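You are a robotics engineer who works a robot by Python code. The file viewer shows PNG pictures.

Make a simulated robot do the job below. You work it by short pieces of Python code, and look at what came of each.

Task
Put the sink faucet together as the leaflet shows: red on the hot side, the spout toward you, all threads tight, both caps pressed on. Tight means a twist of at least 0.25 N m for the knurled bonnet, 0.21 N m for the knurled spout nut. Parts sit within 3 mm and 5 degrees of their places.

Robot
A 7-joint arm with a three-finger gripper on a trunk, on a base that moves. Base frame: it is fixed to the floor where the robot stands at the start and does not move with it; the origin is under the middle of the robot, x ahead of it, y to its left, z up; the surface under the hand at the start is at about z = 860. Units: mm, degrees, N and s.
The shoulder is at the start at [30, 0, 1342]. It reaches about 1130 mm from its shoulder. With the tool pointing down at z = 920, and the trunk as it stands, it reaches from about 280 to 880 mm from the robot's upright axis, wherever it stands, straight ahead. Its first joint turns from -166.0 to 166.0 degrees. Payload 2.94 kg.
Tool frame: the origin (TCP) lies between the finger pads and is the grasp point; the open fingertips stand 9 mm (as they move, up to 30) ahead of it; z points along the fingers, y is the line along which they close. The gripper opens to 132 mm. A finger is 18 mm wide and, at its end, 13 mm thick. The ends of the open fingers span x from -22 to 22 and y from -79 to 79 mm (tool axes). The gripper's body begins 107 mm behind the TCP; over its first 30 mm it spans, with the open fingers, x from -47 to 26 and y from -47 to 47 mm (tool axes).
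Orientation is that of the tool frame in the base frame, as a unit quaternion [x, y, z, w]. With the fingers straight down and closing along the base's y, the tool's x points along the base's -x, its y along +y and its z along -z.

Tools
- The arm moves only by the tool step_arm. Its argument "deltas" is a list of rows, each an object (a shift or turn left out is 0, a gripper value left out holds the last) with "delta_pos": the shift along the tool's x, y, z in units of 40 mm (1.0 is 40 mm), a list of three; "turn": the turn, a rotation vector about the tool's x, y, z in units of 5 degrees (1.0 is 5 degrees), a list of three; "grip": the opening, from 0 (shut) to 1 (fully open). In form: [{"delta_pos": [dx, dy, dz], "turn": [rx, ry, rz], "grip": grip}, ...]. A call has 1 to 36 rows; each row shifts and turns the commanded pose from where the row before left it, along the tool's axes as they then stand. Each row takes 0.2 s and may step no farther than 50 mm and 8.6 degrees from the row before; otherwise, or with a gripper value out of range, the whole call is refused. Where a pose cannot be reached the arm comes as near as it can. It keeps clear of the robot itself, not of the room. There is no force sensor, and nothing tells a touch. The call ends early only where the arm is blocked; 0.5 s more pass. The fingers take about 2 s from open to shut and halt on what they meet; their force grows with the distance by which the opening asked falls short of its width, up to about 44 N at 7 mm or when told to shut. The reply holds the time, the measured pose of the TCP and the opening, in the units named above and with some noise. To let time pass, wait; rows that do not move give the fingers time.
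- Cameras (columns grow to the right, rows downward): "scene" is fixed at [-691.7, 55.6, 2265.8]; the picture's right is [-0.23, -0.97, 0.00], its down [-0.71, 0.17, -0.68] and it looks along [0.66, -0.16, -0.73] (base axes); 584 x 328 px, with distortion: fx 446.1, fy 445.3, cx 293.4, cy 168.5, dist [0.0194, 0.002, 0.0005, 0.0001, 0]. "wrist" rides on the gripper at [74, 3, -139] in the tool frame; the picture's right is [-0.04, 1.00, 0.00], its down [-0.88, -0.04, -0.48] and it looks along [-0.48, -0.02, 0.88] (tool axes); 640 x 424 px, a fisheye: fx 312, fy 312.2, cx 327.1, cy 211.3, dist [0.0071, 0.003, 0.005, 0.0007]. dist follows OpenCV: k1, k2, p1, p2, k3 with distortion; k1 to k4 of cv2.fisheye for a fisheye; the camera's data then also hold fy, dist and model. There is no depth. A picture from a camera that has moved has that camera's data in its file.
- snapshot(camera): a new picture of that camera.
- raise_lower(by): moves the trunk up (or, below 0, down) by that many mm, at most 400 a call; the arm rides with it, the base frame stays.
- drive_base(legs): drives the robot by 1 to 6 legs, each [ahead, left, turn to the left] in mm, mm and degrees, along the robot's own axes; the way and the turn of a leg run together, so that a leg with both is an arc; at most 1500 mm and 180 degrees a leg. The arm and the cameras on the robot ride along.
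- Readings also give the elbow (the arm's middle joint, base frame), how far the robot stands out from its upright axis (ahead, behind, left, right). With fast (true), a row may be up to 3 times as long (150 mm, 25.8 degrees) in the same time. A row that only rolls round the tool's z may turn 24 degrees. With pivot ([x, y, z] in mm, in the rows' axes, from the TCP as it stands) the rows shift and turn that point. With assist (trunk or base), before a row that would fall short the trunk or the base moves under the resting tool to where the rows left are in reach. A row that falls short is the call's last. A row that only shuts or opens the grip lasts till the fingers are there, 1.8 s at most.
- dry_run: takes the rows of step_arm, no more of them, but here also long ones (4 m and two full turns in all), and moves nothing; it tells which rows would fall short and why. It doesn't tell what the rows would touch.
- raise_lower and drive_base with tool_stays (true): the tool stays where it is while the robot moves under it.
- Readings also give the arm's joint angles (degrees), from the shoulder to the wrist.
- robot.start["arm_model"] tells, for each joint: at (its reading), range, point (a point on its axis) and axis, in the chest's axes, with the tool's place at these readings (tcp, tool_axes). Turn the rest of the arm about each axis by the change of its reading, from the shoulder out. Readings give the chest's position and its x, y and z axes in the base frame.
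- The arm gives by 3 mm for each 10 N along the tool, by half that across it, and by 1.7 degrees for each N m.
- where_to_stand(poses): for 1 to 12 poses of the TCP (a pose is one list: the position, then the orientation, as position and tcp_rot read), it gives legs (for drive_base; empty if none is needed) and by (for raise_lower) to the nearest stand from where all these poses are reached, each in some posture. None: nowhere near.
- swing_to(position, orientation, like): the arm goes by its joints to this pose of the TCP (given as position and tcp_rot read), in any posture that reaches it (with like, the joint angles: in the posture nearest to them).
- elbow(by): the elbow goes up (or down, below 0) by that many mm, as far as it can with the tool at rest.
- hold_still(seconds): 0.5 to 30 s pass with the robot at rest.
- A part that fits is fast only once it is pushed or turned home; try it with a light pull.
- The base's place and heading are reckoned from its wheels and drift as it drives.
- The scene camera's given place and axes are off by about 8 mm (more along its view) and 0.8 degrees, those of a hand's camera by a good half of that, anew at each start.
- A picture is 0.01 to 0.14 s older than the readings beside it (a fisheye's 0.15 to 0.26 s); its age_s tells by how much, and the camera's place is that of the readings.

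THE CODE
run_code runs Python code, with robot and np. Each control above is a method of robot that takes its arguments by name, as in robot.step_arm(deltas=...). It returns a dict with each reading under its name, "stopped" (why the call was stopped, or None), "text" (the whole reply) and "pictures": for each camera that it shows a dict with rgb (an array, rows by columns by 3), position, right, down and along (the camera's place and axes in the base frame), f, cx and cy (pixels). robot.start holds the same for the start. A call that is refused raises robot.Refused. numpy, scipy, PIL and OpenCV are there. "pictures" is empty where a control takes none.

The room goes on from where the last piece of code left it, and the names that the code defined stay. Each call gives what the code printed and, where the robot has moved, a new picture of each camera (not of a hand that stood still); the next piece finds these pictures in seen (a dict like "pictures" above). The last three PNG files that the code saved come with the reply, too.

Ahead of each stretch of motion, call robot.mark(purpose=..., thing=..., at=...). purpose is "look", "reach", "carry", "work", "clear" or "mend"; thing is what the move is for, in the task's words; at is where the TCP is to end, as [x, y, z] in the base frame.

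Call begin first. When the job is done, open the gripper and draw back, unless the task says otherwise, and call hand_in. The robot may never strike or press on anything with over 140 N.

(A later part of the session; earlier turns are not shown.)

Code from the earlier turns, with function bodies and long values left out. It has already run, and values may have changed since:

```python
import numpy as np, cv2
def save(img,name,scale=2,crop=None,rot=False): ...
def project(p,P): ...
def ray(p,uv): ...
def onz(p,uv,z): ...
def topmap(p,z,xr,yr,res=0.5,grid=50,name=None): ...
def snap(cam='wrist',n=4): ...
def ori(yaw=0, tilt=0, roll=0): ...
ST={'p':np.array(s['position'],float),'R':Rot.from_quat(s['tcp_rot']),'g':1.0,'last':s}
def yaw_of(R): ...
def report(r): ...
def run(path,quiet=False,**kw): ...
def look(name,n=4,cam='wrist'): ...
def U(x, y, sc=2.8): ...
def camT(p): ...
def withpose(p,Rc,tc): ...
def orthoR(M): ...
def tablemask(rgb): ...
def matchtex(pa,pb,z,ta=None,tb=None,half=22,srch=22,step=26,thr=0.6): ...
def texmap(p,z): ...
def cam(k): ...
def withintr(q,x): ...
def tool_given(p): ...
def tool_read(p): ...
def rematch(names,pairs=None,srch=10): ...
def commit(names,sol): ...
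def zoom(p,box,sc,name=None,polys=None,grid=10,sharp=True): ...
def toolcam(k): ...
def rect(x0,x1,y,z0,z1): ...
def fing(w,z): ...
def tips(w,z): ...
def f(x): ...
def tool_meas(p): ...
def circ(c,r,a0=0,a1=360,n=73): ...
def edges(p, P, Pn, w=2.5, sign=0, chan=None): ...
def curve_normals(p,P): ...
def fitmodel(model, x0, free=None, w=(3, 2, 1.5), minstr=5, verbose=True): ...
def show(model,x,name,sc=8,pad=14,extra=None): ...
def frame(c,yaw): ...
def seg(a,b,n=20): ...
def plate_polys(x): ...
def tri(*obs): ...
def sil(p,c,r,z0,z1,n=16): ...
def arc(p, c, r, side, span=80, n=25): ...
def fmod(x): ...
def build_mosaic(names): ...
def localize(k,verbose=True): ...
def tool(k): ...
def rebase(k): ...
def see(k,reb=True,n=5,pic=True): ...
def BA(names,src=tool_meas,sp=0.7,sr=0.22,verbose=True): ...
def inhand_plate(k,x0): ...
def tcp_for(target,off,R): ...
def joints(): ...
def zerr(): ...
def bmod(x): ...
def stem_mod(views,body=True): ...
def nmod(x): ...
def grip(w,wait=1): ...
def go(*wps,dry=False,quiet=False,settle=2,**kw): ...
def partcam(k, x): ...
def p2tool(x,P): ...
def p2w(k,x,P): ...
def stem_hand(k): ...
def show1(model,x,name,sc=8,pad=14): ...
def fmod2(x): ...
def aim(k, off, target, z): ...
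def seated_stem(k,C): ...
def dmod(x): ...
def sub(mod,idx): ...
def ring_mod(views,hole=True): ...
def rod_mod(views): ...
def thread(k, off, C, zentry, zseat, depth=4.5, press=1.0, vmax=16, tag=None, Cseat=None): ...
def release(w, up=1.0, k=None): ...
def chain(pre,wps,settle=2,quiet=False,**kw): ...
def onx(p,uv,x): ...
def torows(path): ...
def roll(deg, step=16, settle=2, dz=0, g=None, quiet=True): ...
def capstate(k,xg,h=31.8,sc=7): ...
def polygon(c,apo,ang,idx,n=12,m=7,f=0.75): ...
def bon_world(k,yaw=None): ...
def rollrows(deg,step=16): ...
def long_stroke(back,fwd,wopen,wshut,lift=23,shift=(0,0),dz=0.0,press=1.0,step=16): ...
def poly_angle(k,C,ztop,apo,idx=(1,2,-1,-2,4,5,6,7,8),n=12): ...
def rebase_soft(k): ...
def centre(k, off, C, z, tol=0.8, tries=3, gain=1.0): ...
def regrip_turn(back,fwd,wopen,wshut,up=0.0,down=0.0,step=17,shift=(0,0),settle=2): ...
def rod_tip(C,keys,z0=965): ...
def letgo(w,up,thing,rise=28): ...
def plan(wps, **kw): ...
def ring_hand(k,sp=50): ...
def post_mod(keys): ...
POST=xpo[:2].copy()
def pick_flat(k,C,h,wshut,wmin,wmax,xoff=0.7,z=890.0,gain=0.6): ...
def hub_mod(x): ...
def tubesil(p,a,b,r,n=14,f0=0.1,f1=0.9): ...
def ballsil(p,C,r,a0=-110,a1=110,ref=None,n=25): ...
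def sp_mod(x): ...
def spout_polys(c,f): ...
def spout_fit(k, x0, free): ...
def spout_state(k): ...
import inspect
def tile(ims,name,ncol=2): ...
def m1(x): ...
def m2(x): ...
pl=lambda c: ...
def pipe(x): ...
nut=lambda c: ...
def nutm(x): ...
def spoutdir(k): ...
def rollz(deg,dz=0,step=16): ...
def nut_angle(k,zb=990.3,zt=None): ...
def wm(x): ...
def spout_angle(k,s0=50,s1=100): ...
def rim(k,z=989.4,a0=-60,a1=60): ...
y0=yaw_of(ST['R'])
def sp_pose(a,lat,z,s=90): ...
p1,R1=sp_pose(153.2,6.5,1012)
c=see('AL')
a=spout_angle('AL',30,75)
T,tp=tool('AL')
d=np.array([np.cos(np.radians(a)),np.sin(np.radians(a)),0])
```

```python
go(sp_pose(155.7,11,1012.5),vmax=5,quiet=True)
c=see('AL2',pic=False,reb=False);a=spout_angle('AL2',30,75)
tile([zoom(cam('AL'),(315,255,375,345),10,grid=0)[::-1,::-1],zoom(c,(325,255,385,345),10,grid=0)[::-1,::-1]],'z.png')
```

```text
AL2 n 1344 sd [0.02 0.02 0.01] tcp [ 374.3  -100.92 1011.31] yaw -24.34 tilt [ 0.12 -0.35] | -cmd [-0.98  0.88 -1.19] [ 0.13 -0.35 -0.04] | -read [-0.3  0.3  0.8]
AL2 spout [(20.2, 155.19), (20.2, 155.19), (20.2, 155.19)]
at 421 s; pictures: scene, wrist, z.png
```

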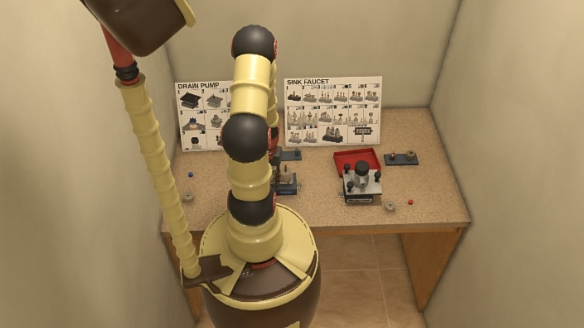

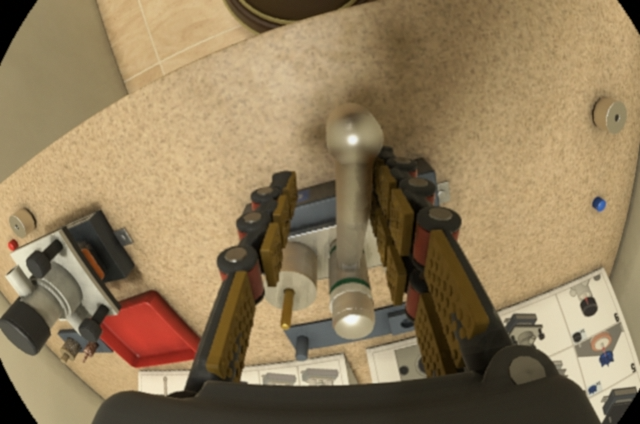

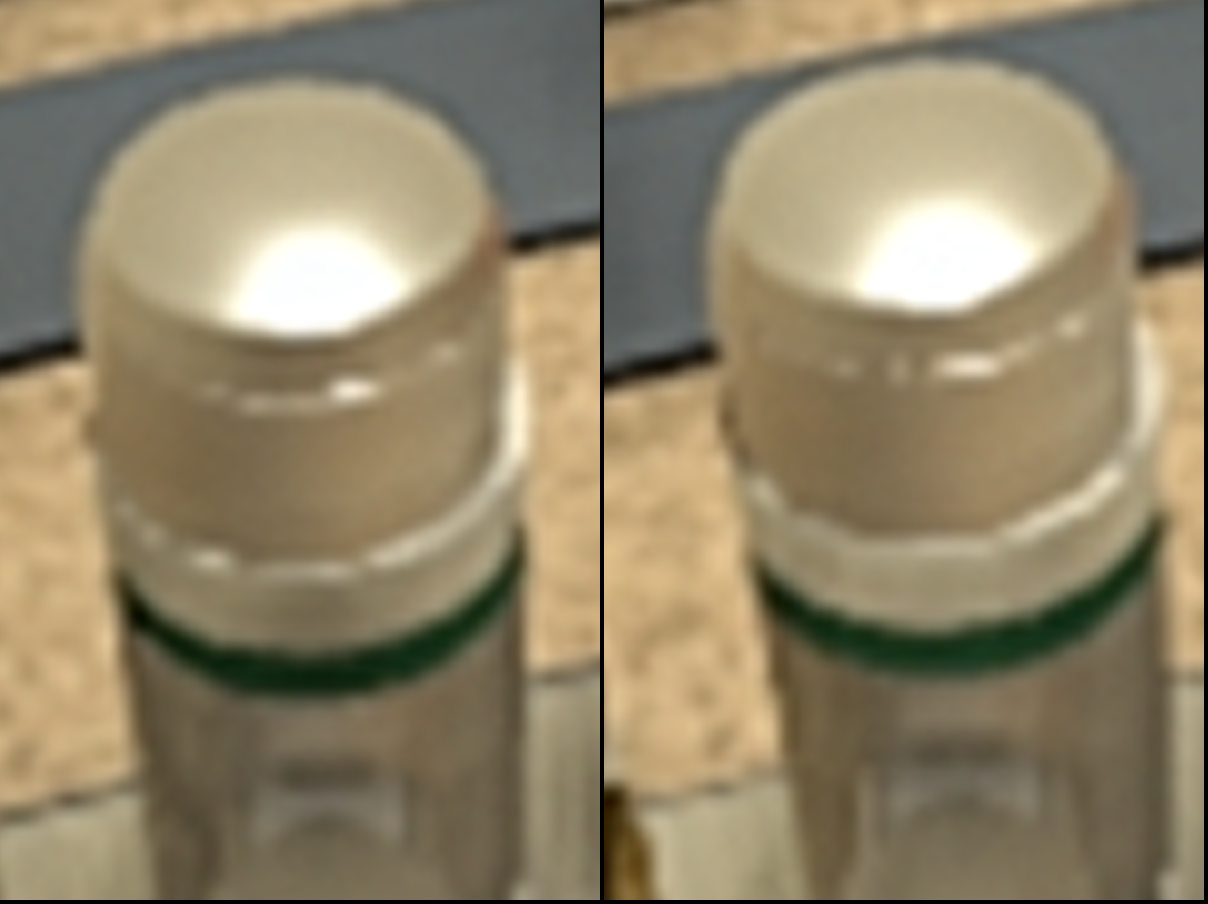

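```python
go(sp_pose(160.5,11,1012.8),sp_pose(165,11,1012.8),sp_pose(169.8,11,1012.8),vmax=6,quiet=True)
c=see('AL3',pic=False,reb=False,n=6);a=spout_angle('AL3',30,75)
for k in ['AL','AL2','AL3']: nut_angle(k,989.4)
tile([rim(k,989.4,100,220) for k in ['AL','AL2','AL3']],'z2.png',1)
tile([zoom(cam('AL2'),(325,255,385,345),10,grid=0)[::-1,::-1],zoom(c,(325,255,385,345),10,grid=0)[::-1,::-1]],'z.png')
```

```text
AL3 n 1267 sd [0.02 0.02 0.01] tcp [ 370.03 -123.32 1010.65] yaw -10.35 tilt [ 0.29 -0.22] | -cmd [-1.27  0.38 -2.15] [ 0.29 -0.22 -0.15] | -read [-0.5 -0.3 -0. ]
AL3 spout [(18.9, 169.47), (18.9, 169.48), (18.9, 169.49)]
AL yaw -26.6 [(np.float64(0.16), np.float64(4.5)), (np.float64(0.16), np.float64(4.6)), (np.float64(0.17), np.float64(30.0)), (np.float64(0.18), np.float64(4.3))]
AL2 yaw -24.3 [(np.float64(0.09), np.float64(5.4)), (np.float64(0.09), np.float64(4.9)), (np.float64(0.09), np.float64(6.2)), (np.float64(0.1), np.float64(4.6))]
AL3 yaw -10.4 [(np.float64(0.09), np.float64(19.0)), (np.float64(0.09), np.float64(18.9)), (np.float64(0.1), np.float64(18.8)), (np.float64(0.11), np.float64(18.8))]
at 422 s; pictures: scene, wrist, z2.png, z.png
```

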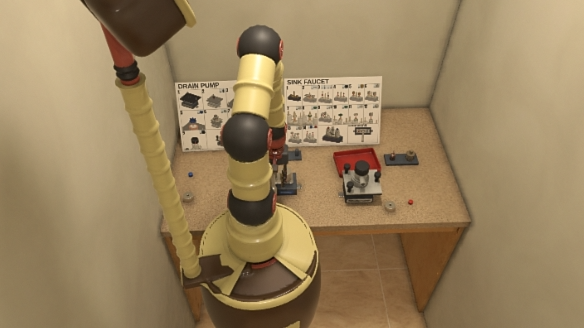

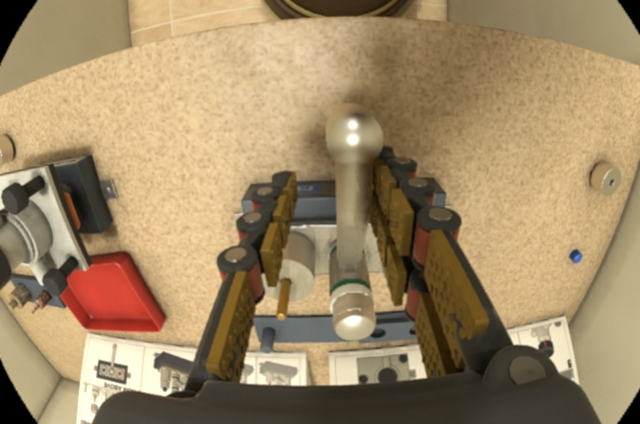

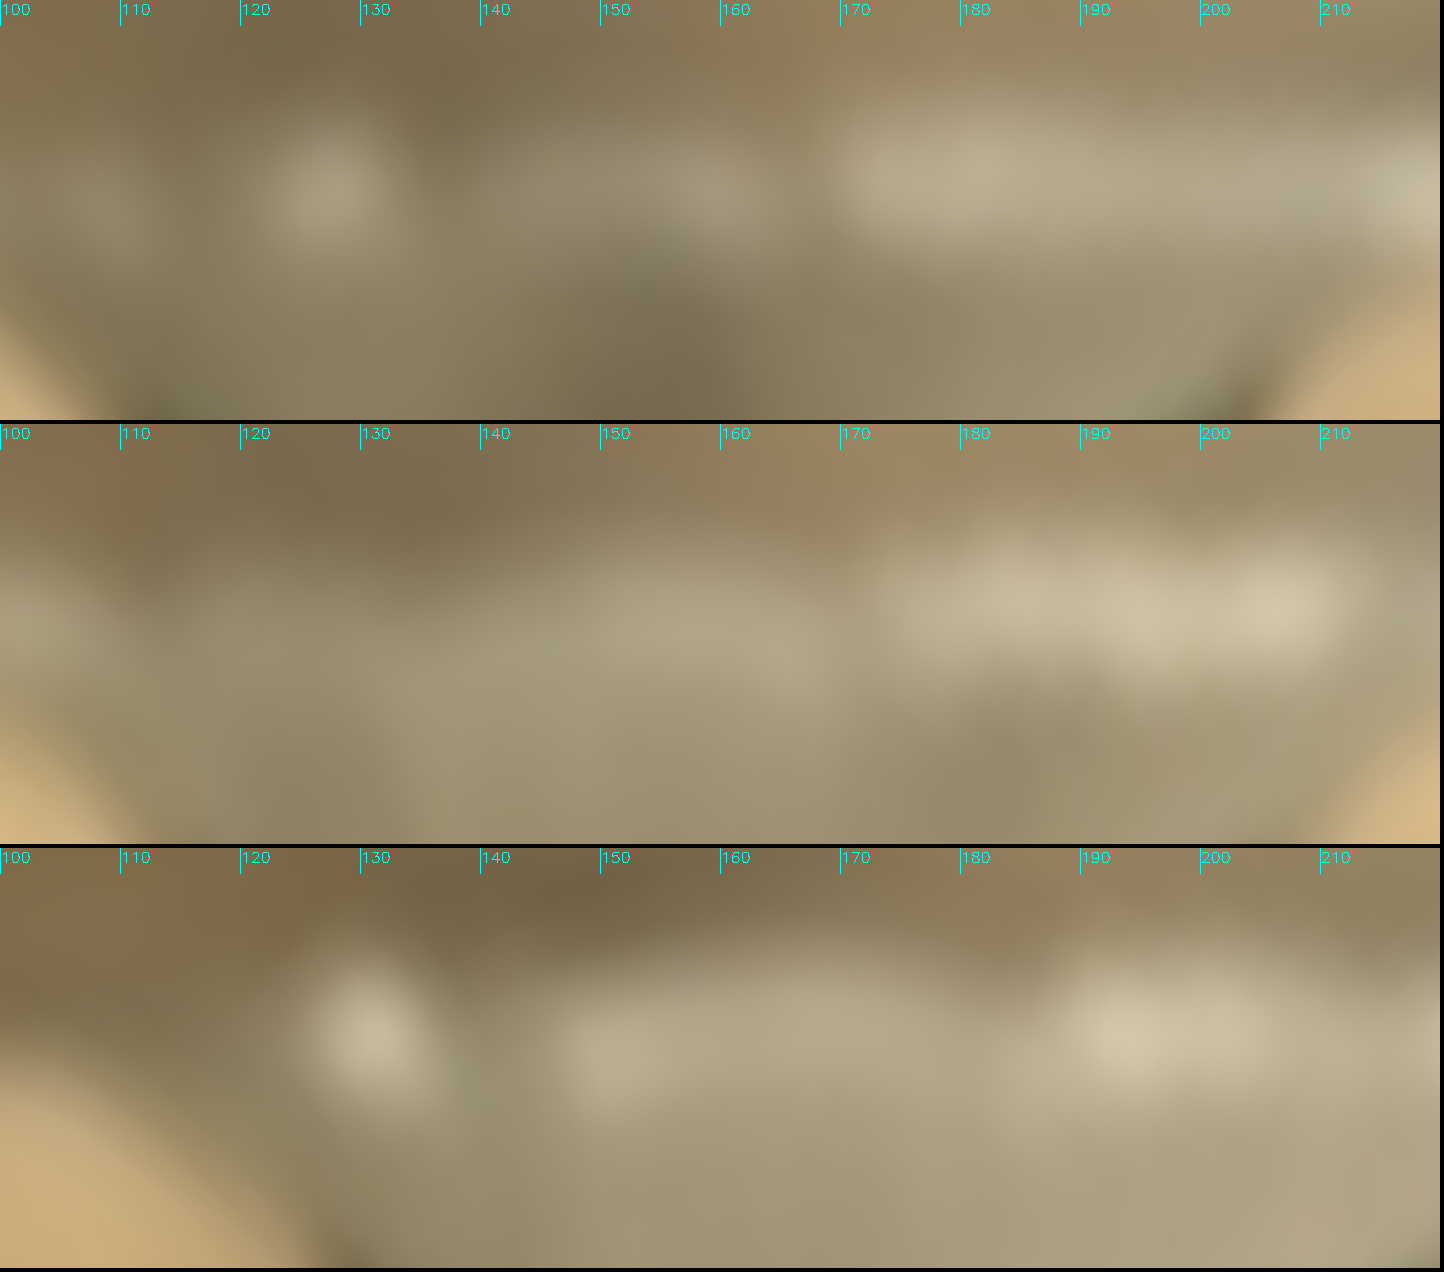

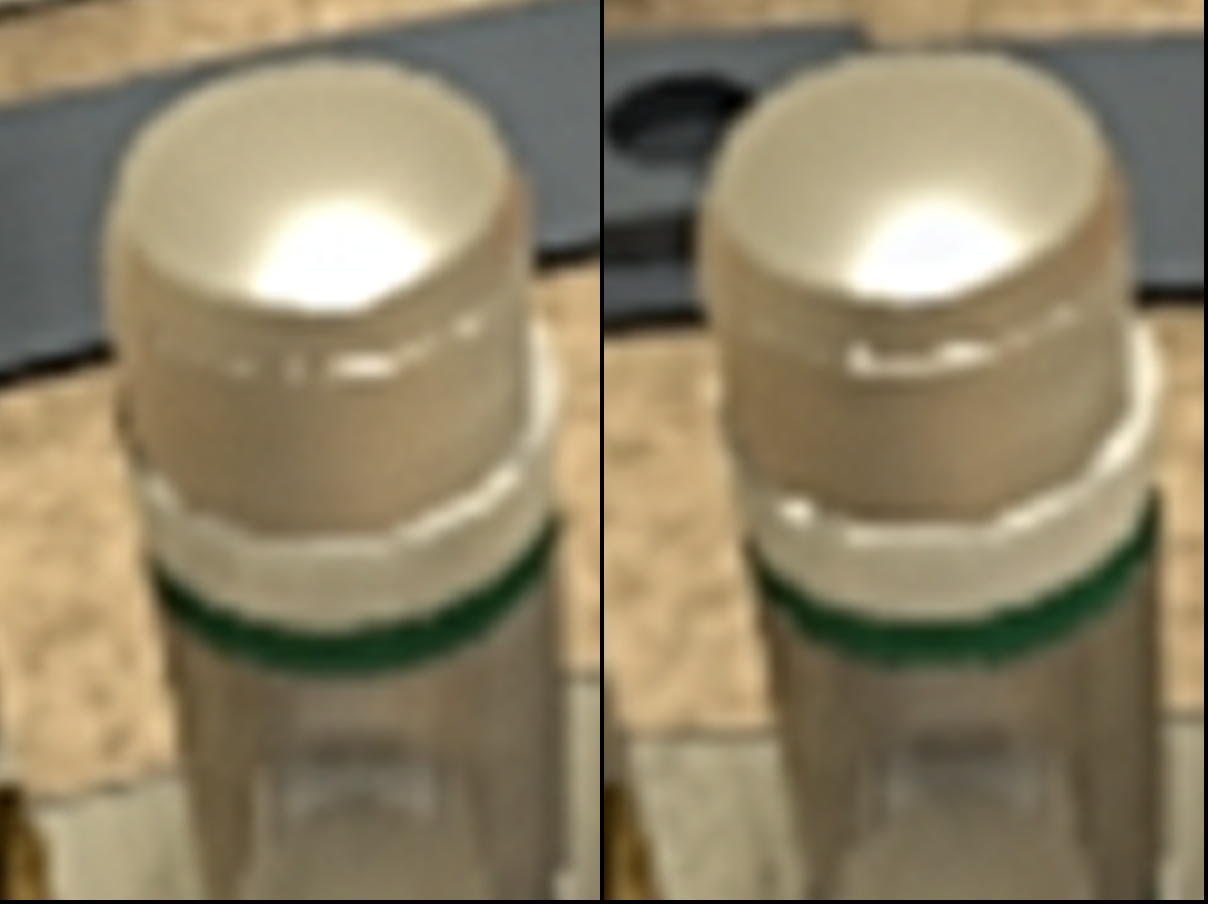

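```python
go(sp_pose(174.5,11,1013.5),sp_pose(179.6,11,1013.5),vmax=6,quiet=True)
c=see('AL4',pic=False,reb=False,n=6)
def spout_angle(k,s0=50,s1=100,lo=145,hi=190):
    c=cam(k);best=[]
    def mod(x):
        d=np.array([np.cos(np.radians(x[0])),np.sin(np.radians(x[0])),0]);P=lambda s:np.r_[POST,0]+s*d+[0,0,961+(s-30)*0.58+x[1]]
        return [(c,S) for S in tubesil(c,P(s0),P(s1),x[2])]
    for a in np.arange(lo,hi,1.5):
        x=fitmodel(mod,[a,0,9.5],free=[0],w=(2,1.5),verbose=False)
        sc=np.mean([np.mean(np.minimum(ed[2],25)*(np.abs(((project(cc,P)-ed[0])*ed[1]).sum(1))<0.8)) for cc,P in mod(x) for ed in [edges(cc,P,curve_normals(cc,P),1.5)]])
        best.append((sc,x[0]))
    best.sort(reverse=True);print(k,'spout',[(round(float(s),1),round(float(a),2)) for s,a in best[:3]]);return best[0][1]
a=spout_angle('AL4',30,75);nut_angle('AL4',989.5)
tile([zoom(cam('AL3'),(325,255,385,345),10,grid=0)[::-1,::-1],zoom(c,(325,255,385,345),10,grid=0)[::-1,::-1]],'z.png')
```

```text
AL4 n 1214 sd [0.02 0.02 0.01] tcp [ 370.5  -138.38 1011.78] yaw -0.47 tilt [0.01 0.08] | -cmd [-1.26  0.81 -1.72] [ 0.01  0.08 -0.07] | -read [-0.8  2.2 -1. ]
AL4 spout [(13.9, 178.85), (13.9, 178.85), (6.0, 152.38)]
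AL4 yaw -0.5 [(np.float64(0.22), np.float64(25.4)), (np.float64(0.22), np.float64(24.0)), (np.float64(0.23), np.float64(22.8)), (np.float64(0.24), np.float64(6.2))]
at 424 s; pictures: scene, wrist, z.png
```

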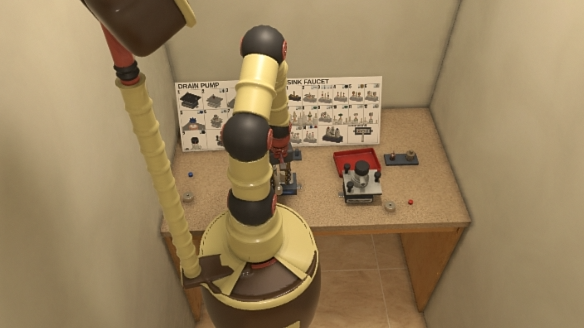

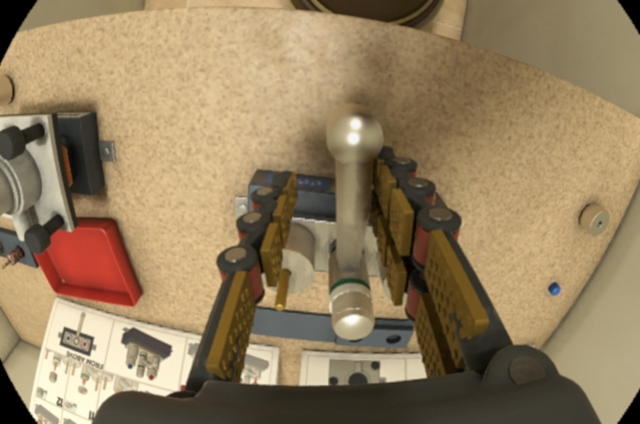

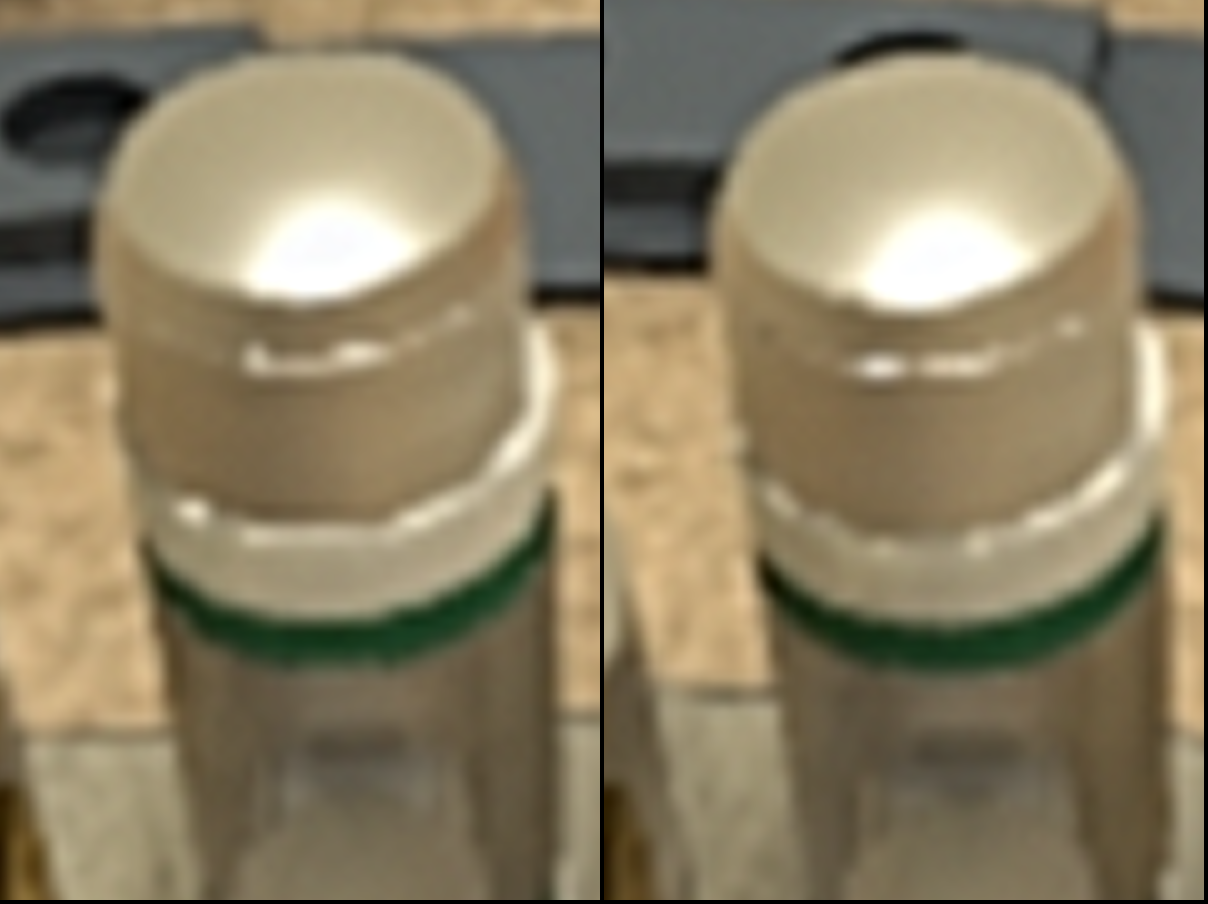

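```python
Rn=ori(26);tpn=tcp_for([*POST,1021.8],[1.6,0.15,0],Rn);print(tpn)
robot.mark(purpose='mend',thing='spout nut',at=list(tpn))
p1,R1=sp_pose(179.6,7,1030)
go((p1,None),(np.r_[p1[:2]*0.6+tpn[:2]*0.4,1056],ori(10)),(tpn+[0,0,32],Rn),(tpn+[0,0,8],Rn),vmax=25)
c=see('AM');a=spout_angle('AM');nut_angle('AM',989.5)
q=aim('AM',np.array([1.6,0.15,32.]),POST,1021.8)
```

```text
[ 463.3335 -128.2435 1021.8   ]
t 425.7 pos [462.3, -129.7, 1028.3] err [-1.  -1.5 -1.5] rot err [ 0.14 -0.09  0.02] yaw 26.0 w 40.8 stopped None
AM n 931 sd [0.04 0.02 0.02] tcp [ 461.92 -128.92 1028.78] yaw 25.96 tilt [0.11 0.03] | -cmd [-1.41 -0.67 -1.02] [ 0.11  0.03 -0.04] | -read [-0.4  0.8  0.5]
AM spout [(15.1, 179.13), (15.1, 179.13), (5.1, 171.35)]
AM yaw 26.0 [(np.float64(0.29), np.float64(4.8)), (np.float64(0.29), np.float64(3.5)), (np.float64(0.29), np.float64(4.1)), (np.float64(0.35), np.float64(5.3))]
off by [-1.43 -0.61] point z 996.8
at 426 s; pictures: scene, wrist, w.png
```

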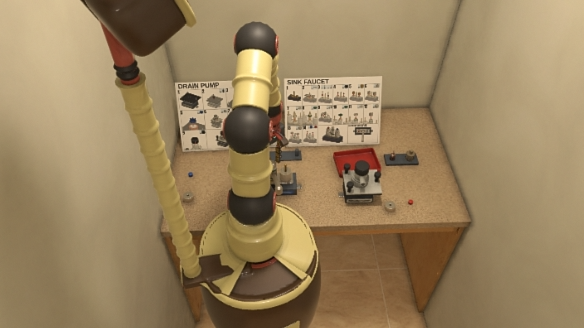

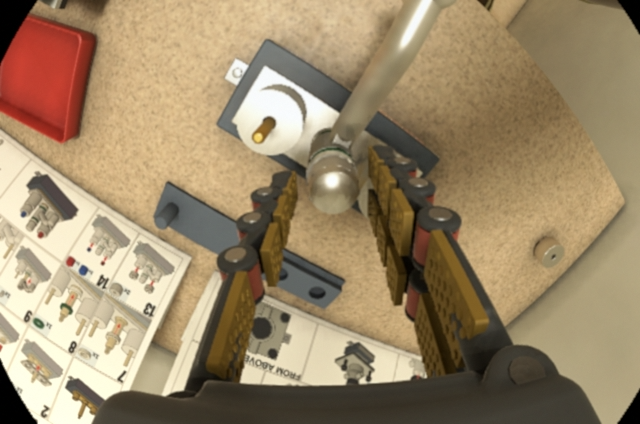

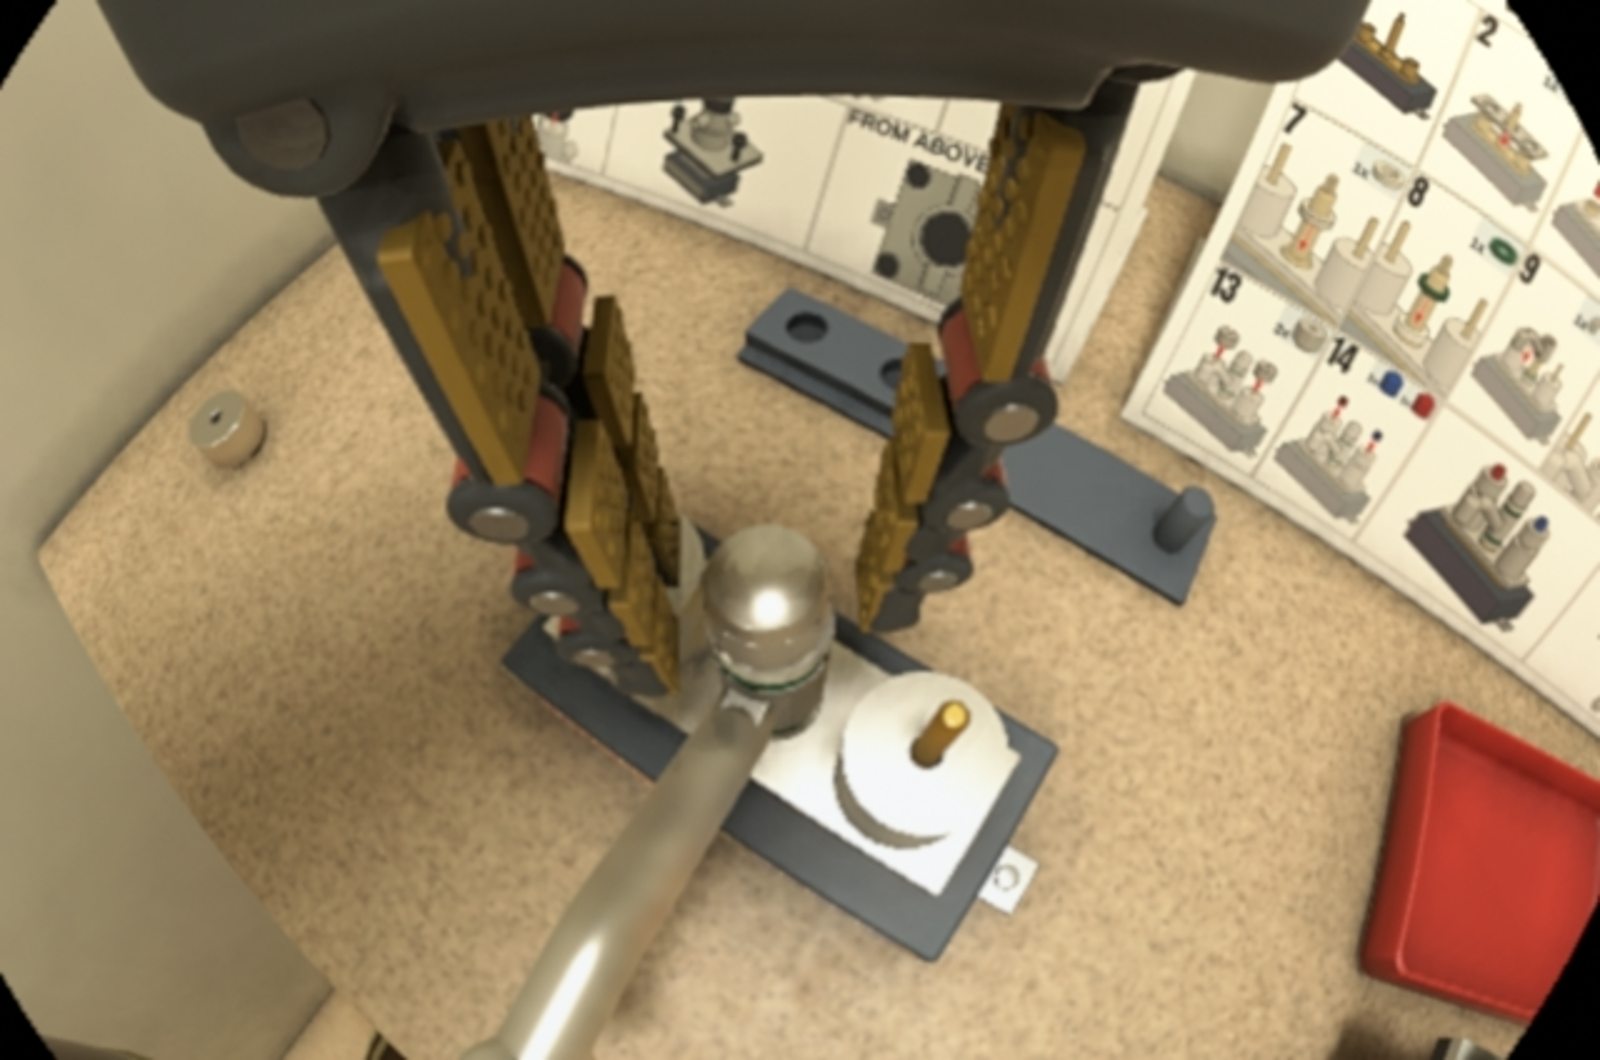

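```python
q[:2]=ST['p'][:2]+0.7*(q[:2]-ST['p'][:2])
go((q,None),settle=0,quiet=True,vmax=8);grip(18)
see('AM1',pic=False,reb=False,n=5);spout_angle('AM1');nut_angle('AM1',989.5)
roll(16,step=8)
c=see('AM2',pic=False,reb=False,n=5);spout_angle('AM2');nut_angle('AM2',989.5);print(ST['last']['width'])
tile([zoom(cam('AM1'),(285,125,385,235),8,grid=0),zoom(c,(285,125,385,235),8,grid=0)],'z.png')
```

```text
t 427.7 pos [463.8, -129.0, 1021.5] err [ 0.9 -0.5 -0.3] rot err [ 0.06 -0.23  0.05] yaw 26.0 w 28.9 stopped None
AM1 n 933 sd [0.04 0.02 0.01] tcp [ 462.94 -128.19 1021.34] yaw 25.87 tilt [ 0.02 -0.13] | -cmd [ 0.01  0.29 -0.46] [-0.08 -0.16 -0.1 ] | -read [-0.9  0.8 -0.2]
AM1 spout [(12.6, 179.13), (12.6, 179.14), (4.7, 184.16)]
AM1 yaw 25.9 [(np.float64(0.31), np.float64(29.9)), (np.float64(0.31), np.float64(29.9)), (np.float64(0.31), np.float64(29.9)), (np.float64(0.32), np.float64(11.6))]
AM2 n 1087 sd [0.03 0.02 0.01] tcp [ 463.   -128.78 1021.36] yaw 10.99 tilt [-0.08  0.08] | -cmd [-0.08  0.09 -0.44] [-0.19  0.06  1.02] | -read [-0.7  0.5 -0.2]
AM2 spout [(18.2, 178.05), (17.8, 178.14), (5.1, 185.36)]
AM2 yaw 11.0 [(np.float64(0.25), np.float64(27.4)), (np.float64(0.25), np.float64(28.1)), (np.float64(0.25), np.float64(27.3)), (np.float64(0.26), np.float64(26.5))]
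28.9
at 429 s; pictures: scene, wrist, z.png
```

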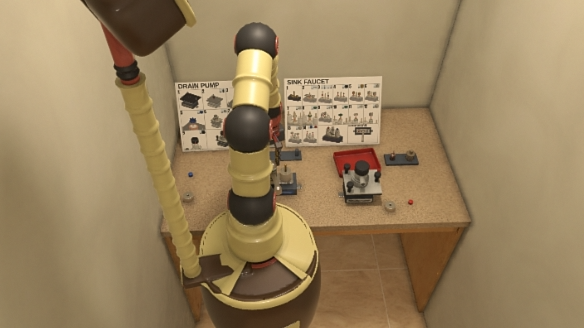

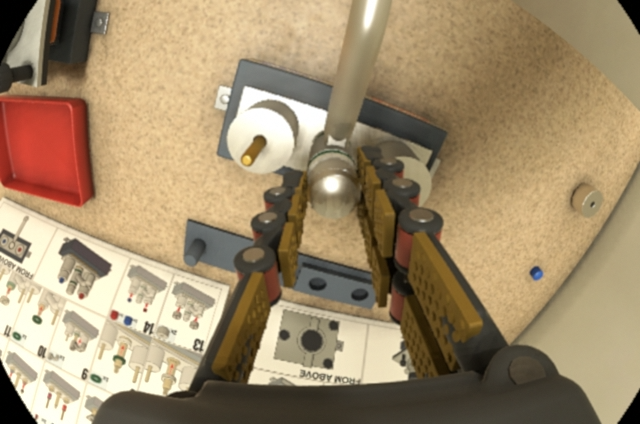

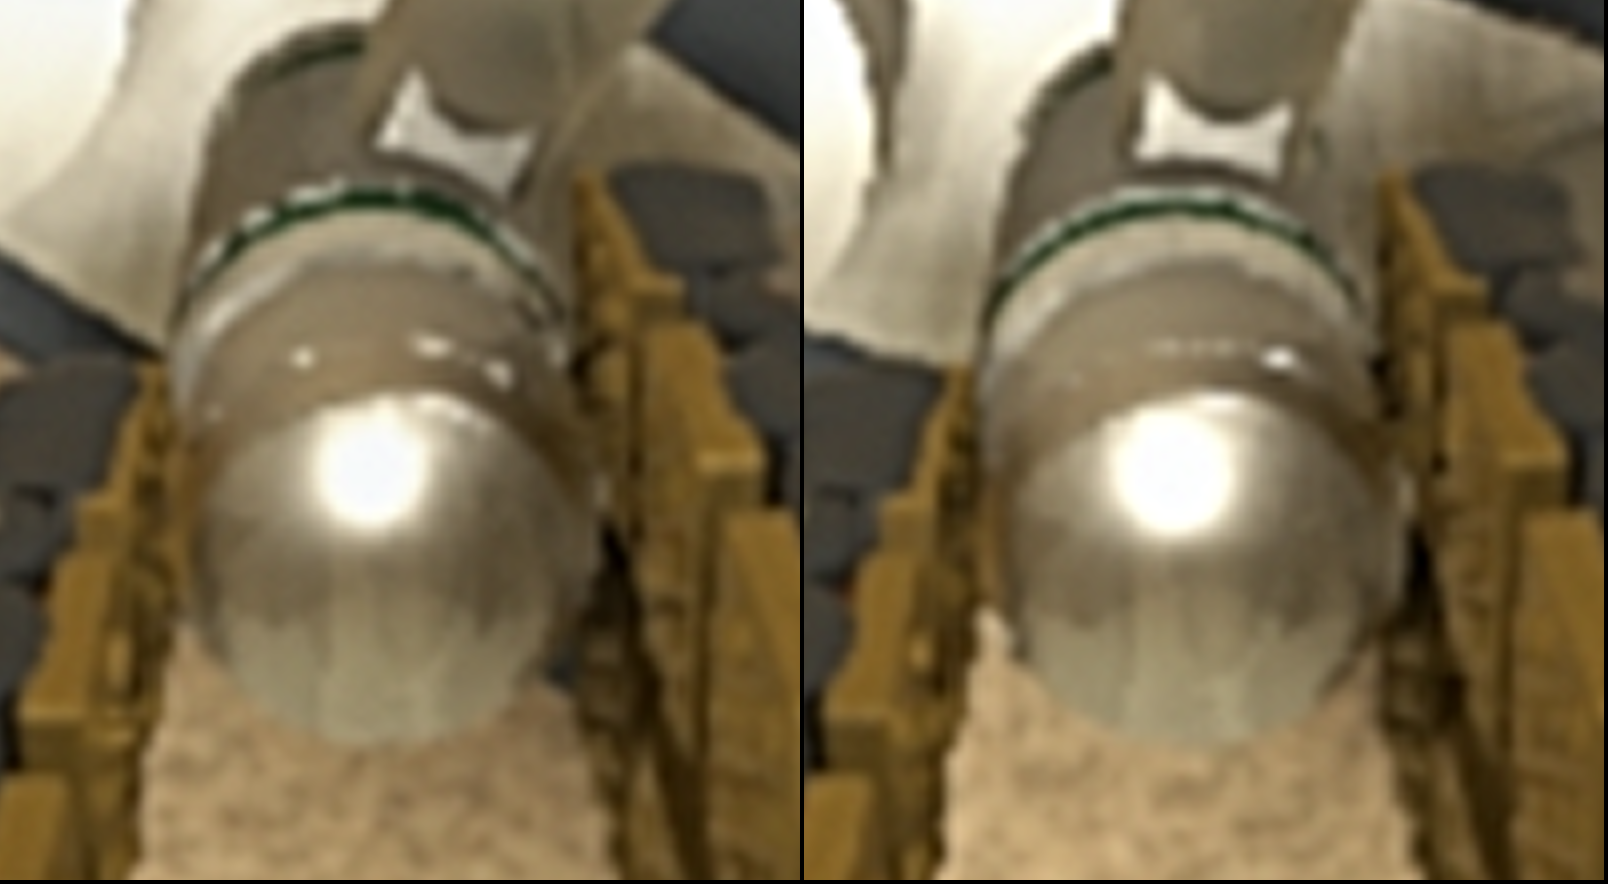

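```python
roll(75,step=7)
c=see('AM3',pic=False,reb=False,n=5);spout_angle('AM3',30,70);nut_angle('AM3',989.5);print(ST['last']['width'])
tile([zoom(cam('AM2'),(285,125,385,235),8,grid=0),zoom(c,(285,125,385,235),8,grid=0)],'z.png')
```

```text
AM3 n 843 sd [0.03 0.03 0.02] tcp [ 461.91 -129.64 1021.4 ] yaw -64.30 tilt [0.16 0.01] | -cmd [-0.43  0.91 -0.4 ] [ 0.05 -0.02  0.74] | -read [-1.1 -0.5  0.4]
AM3 spout [(20.3, 174.11), (20.3, 174.11), (20.3, 174.11)]
AM3 yaw -64.3 [(np.float64(0.13), np.float64(24.0)), (np.float64(0.15), np.float64(24.9)), (np.float64(0.17), np.float64(26.3)), (np.float64(0.22), np.float64(21.7))]
28.9
at 432 s; pictures: scene, wrist, z.png
```

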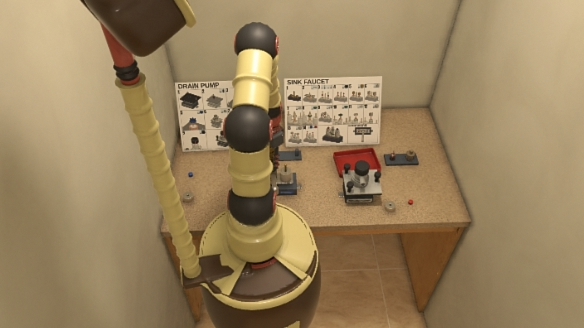

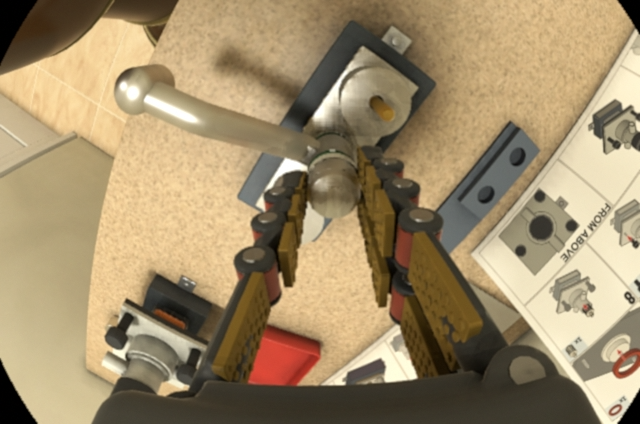

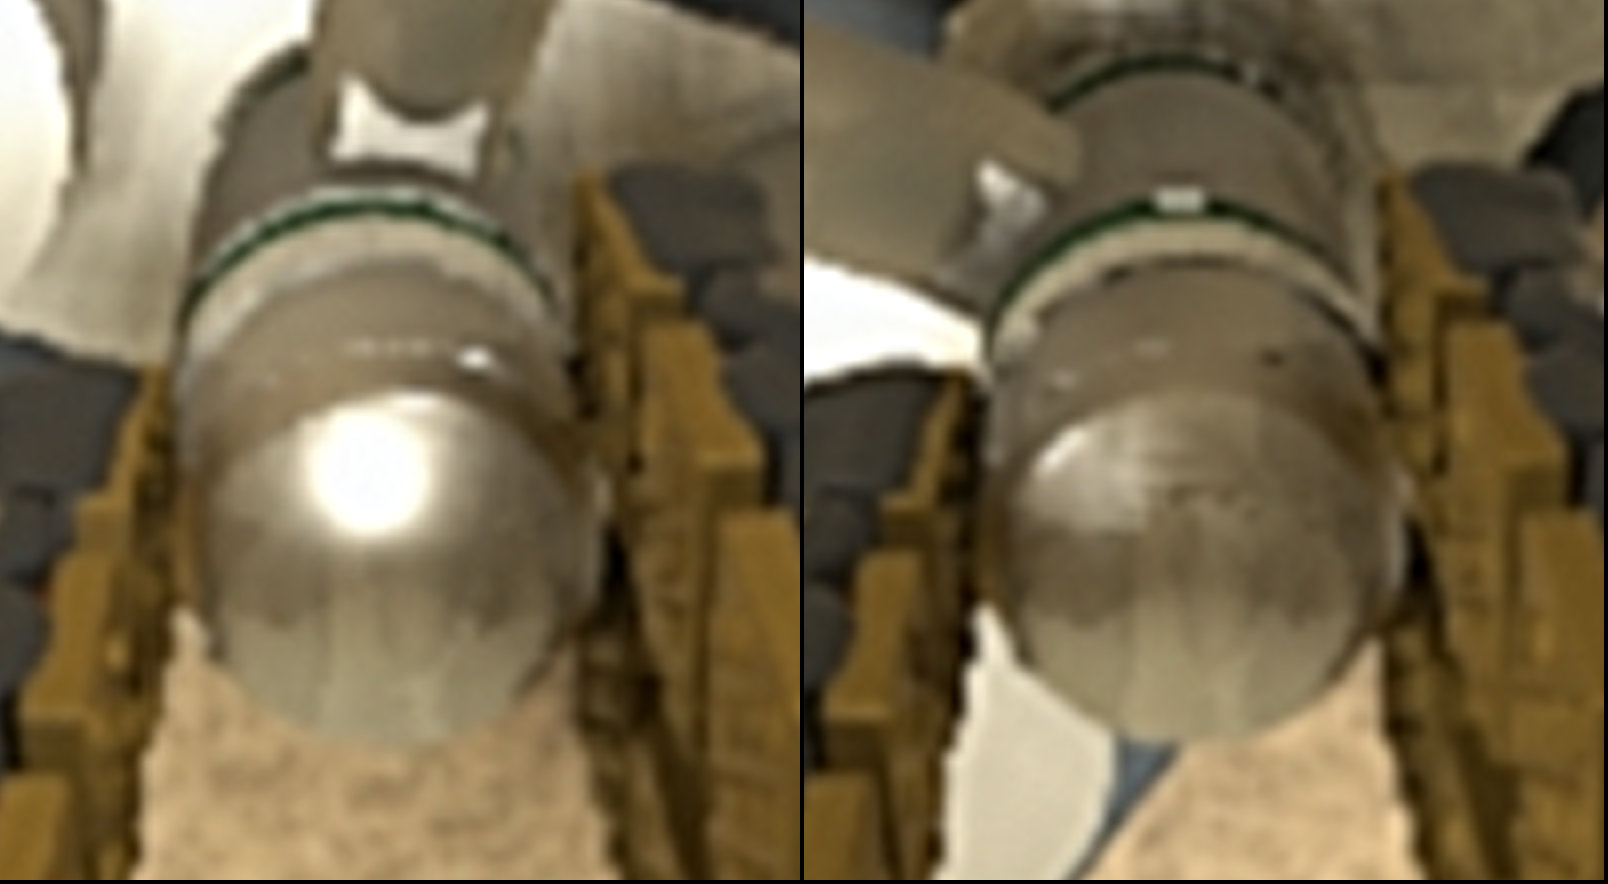

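```python
roll(104,step=8)
c=see('AM4',pic=False,reb=False,n=5);nut_angle('AM4',989.5);print(ST['last']['width'])
def ball_angle(k):
    c=cam(k);best=[]
    def mod(x):
        P=np.r_[POST+x[1]*np.array([np.cos(np.radians(x[0])),np.sin(np.radians(x[0]))]),x[2]]
        return [(c,ballsil(c,P,x[3]))]
    return mod
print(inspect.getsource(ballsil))
spout_angle('AM4',60,100)
zoom(c,(230,190,370,370),5.5,'z.png',polys=[ballsil(c,np.r_[POST+126*np.array([np.cos(np.radians(a)),np.sin(np.radians(a))]),994],14) for a in (169.3,)]);
```

```text
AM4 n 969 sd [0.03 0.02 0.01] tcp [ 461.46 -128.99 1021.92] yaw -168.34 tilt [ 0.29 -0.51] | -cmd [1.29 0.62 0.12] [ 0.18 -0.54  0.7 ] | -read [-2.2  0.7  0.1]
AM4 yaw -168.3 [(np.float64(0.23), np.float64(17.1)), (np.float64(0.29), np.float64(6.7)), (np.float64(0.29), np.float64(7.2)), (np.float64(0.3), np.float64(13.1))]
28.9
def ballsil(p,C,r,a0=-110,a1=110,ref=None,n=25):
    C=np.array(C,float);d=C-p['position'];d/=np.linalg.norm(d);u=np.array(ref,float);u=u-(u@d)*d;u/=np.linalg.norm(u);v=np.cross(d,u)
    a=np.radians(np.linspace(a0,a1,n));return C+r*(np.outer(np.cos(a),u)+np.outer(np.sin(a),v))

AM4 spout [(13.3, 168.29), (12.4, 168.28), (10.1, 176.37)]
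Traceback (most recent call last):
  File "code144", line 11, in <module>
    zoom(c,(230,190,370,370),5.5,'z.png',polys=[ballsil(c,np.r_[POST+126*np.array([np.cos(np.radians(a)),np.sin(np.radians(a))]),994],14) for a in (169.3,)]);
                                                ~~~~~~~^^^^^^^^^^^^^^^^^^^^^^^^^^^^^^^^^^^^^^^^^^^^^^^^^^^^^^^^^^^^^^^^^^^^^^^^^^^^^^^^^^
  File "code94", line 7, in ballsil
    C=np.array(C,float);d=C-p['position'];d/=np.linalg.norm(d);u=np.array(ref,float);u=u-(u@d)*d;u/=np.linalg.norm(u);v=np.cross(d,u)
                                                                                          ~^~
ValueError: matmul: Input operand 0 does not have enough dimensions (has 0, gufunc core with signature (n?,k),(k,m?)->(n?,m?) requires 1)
at 435 s; pictures: scene, wrist
```

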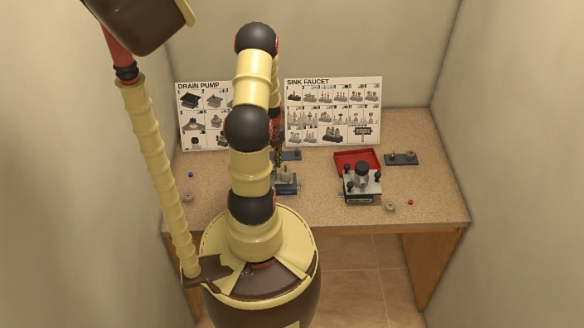

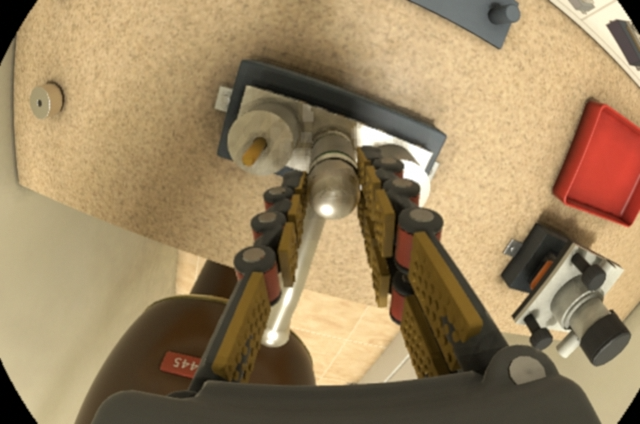

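```python
def sideview(k,z0=905,z1=1020,w=40,res=0.12,r=0):
    c=cam(k);d=c['position'][:2]-POST;d/=np.linalg.norm(d);e=np.array([-d[1],d[0]])
    zs=np.arange(z1,z0,-res);ts=np.arange(-w,w,res);ZZ,TT=np.meshgrid(zs,ts,indexing='ij')
    DD=np.sqrt(np.maximum(r*r-TT**2,0))
    P=np.concatenate([POST+TT[...,None]*e+DD[...,None]*d,ZZ[...,None]],-1);uv=project(c,P).astype(np.float32)
    f=c['rgb'].astype(np.float32);f=np.clip(f+0.8*(f-cv2.GaussianBlur(f,(0,0),1.2)),0,255).astype(np.uint8)
    im=cv2.remap(f,uv[...,0],uv[...,1],cv2.INTER_CUBIC)
    for z in range(int(z0)+5,int(z1),5):
        y=int((z1-z)/res);cv2.line(im,(0,y),(25 if z%10 else 45,y),(0,255,255),1)
        if z%10==0: cv2.putText(im,str(z),(48,y+4),0,0.45,(0,255,255),1,cv2.LINE_AA)
    cv2.putText(im,k+' el %.0f'%np.degrees(np.arctan2(c['position'][2]-960,np.linalg.norm(c['position'][:2]-POST))),(120,20),0,0.6,(255,0,255),1,cv2.LINE_AA)
    return im
tile([sideview(k,w=27,r=16) for k in ['AA','AA2','AL','AL4']],'z.png',4)
tile([sideview(k,w=27,r=16) for k in ['AM3','AM4','AK9','AE3']],'z2.png',4)
```

```text
at 435 s; pictures: z.png, z2.png
```

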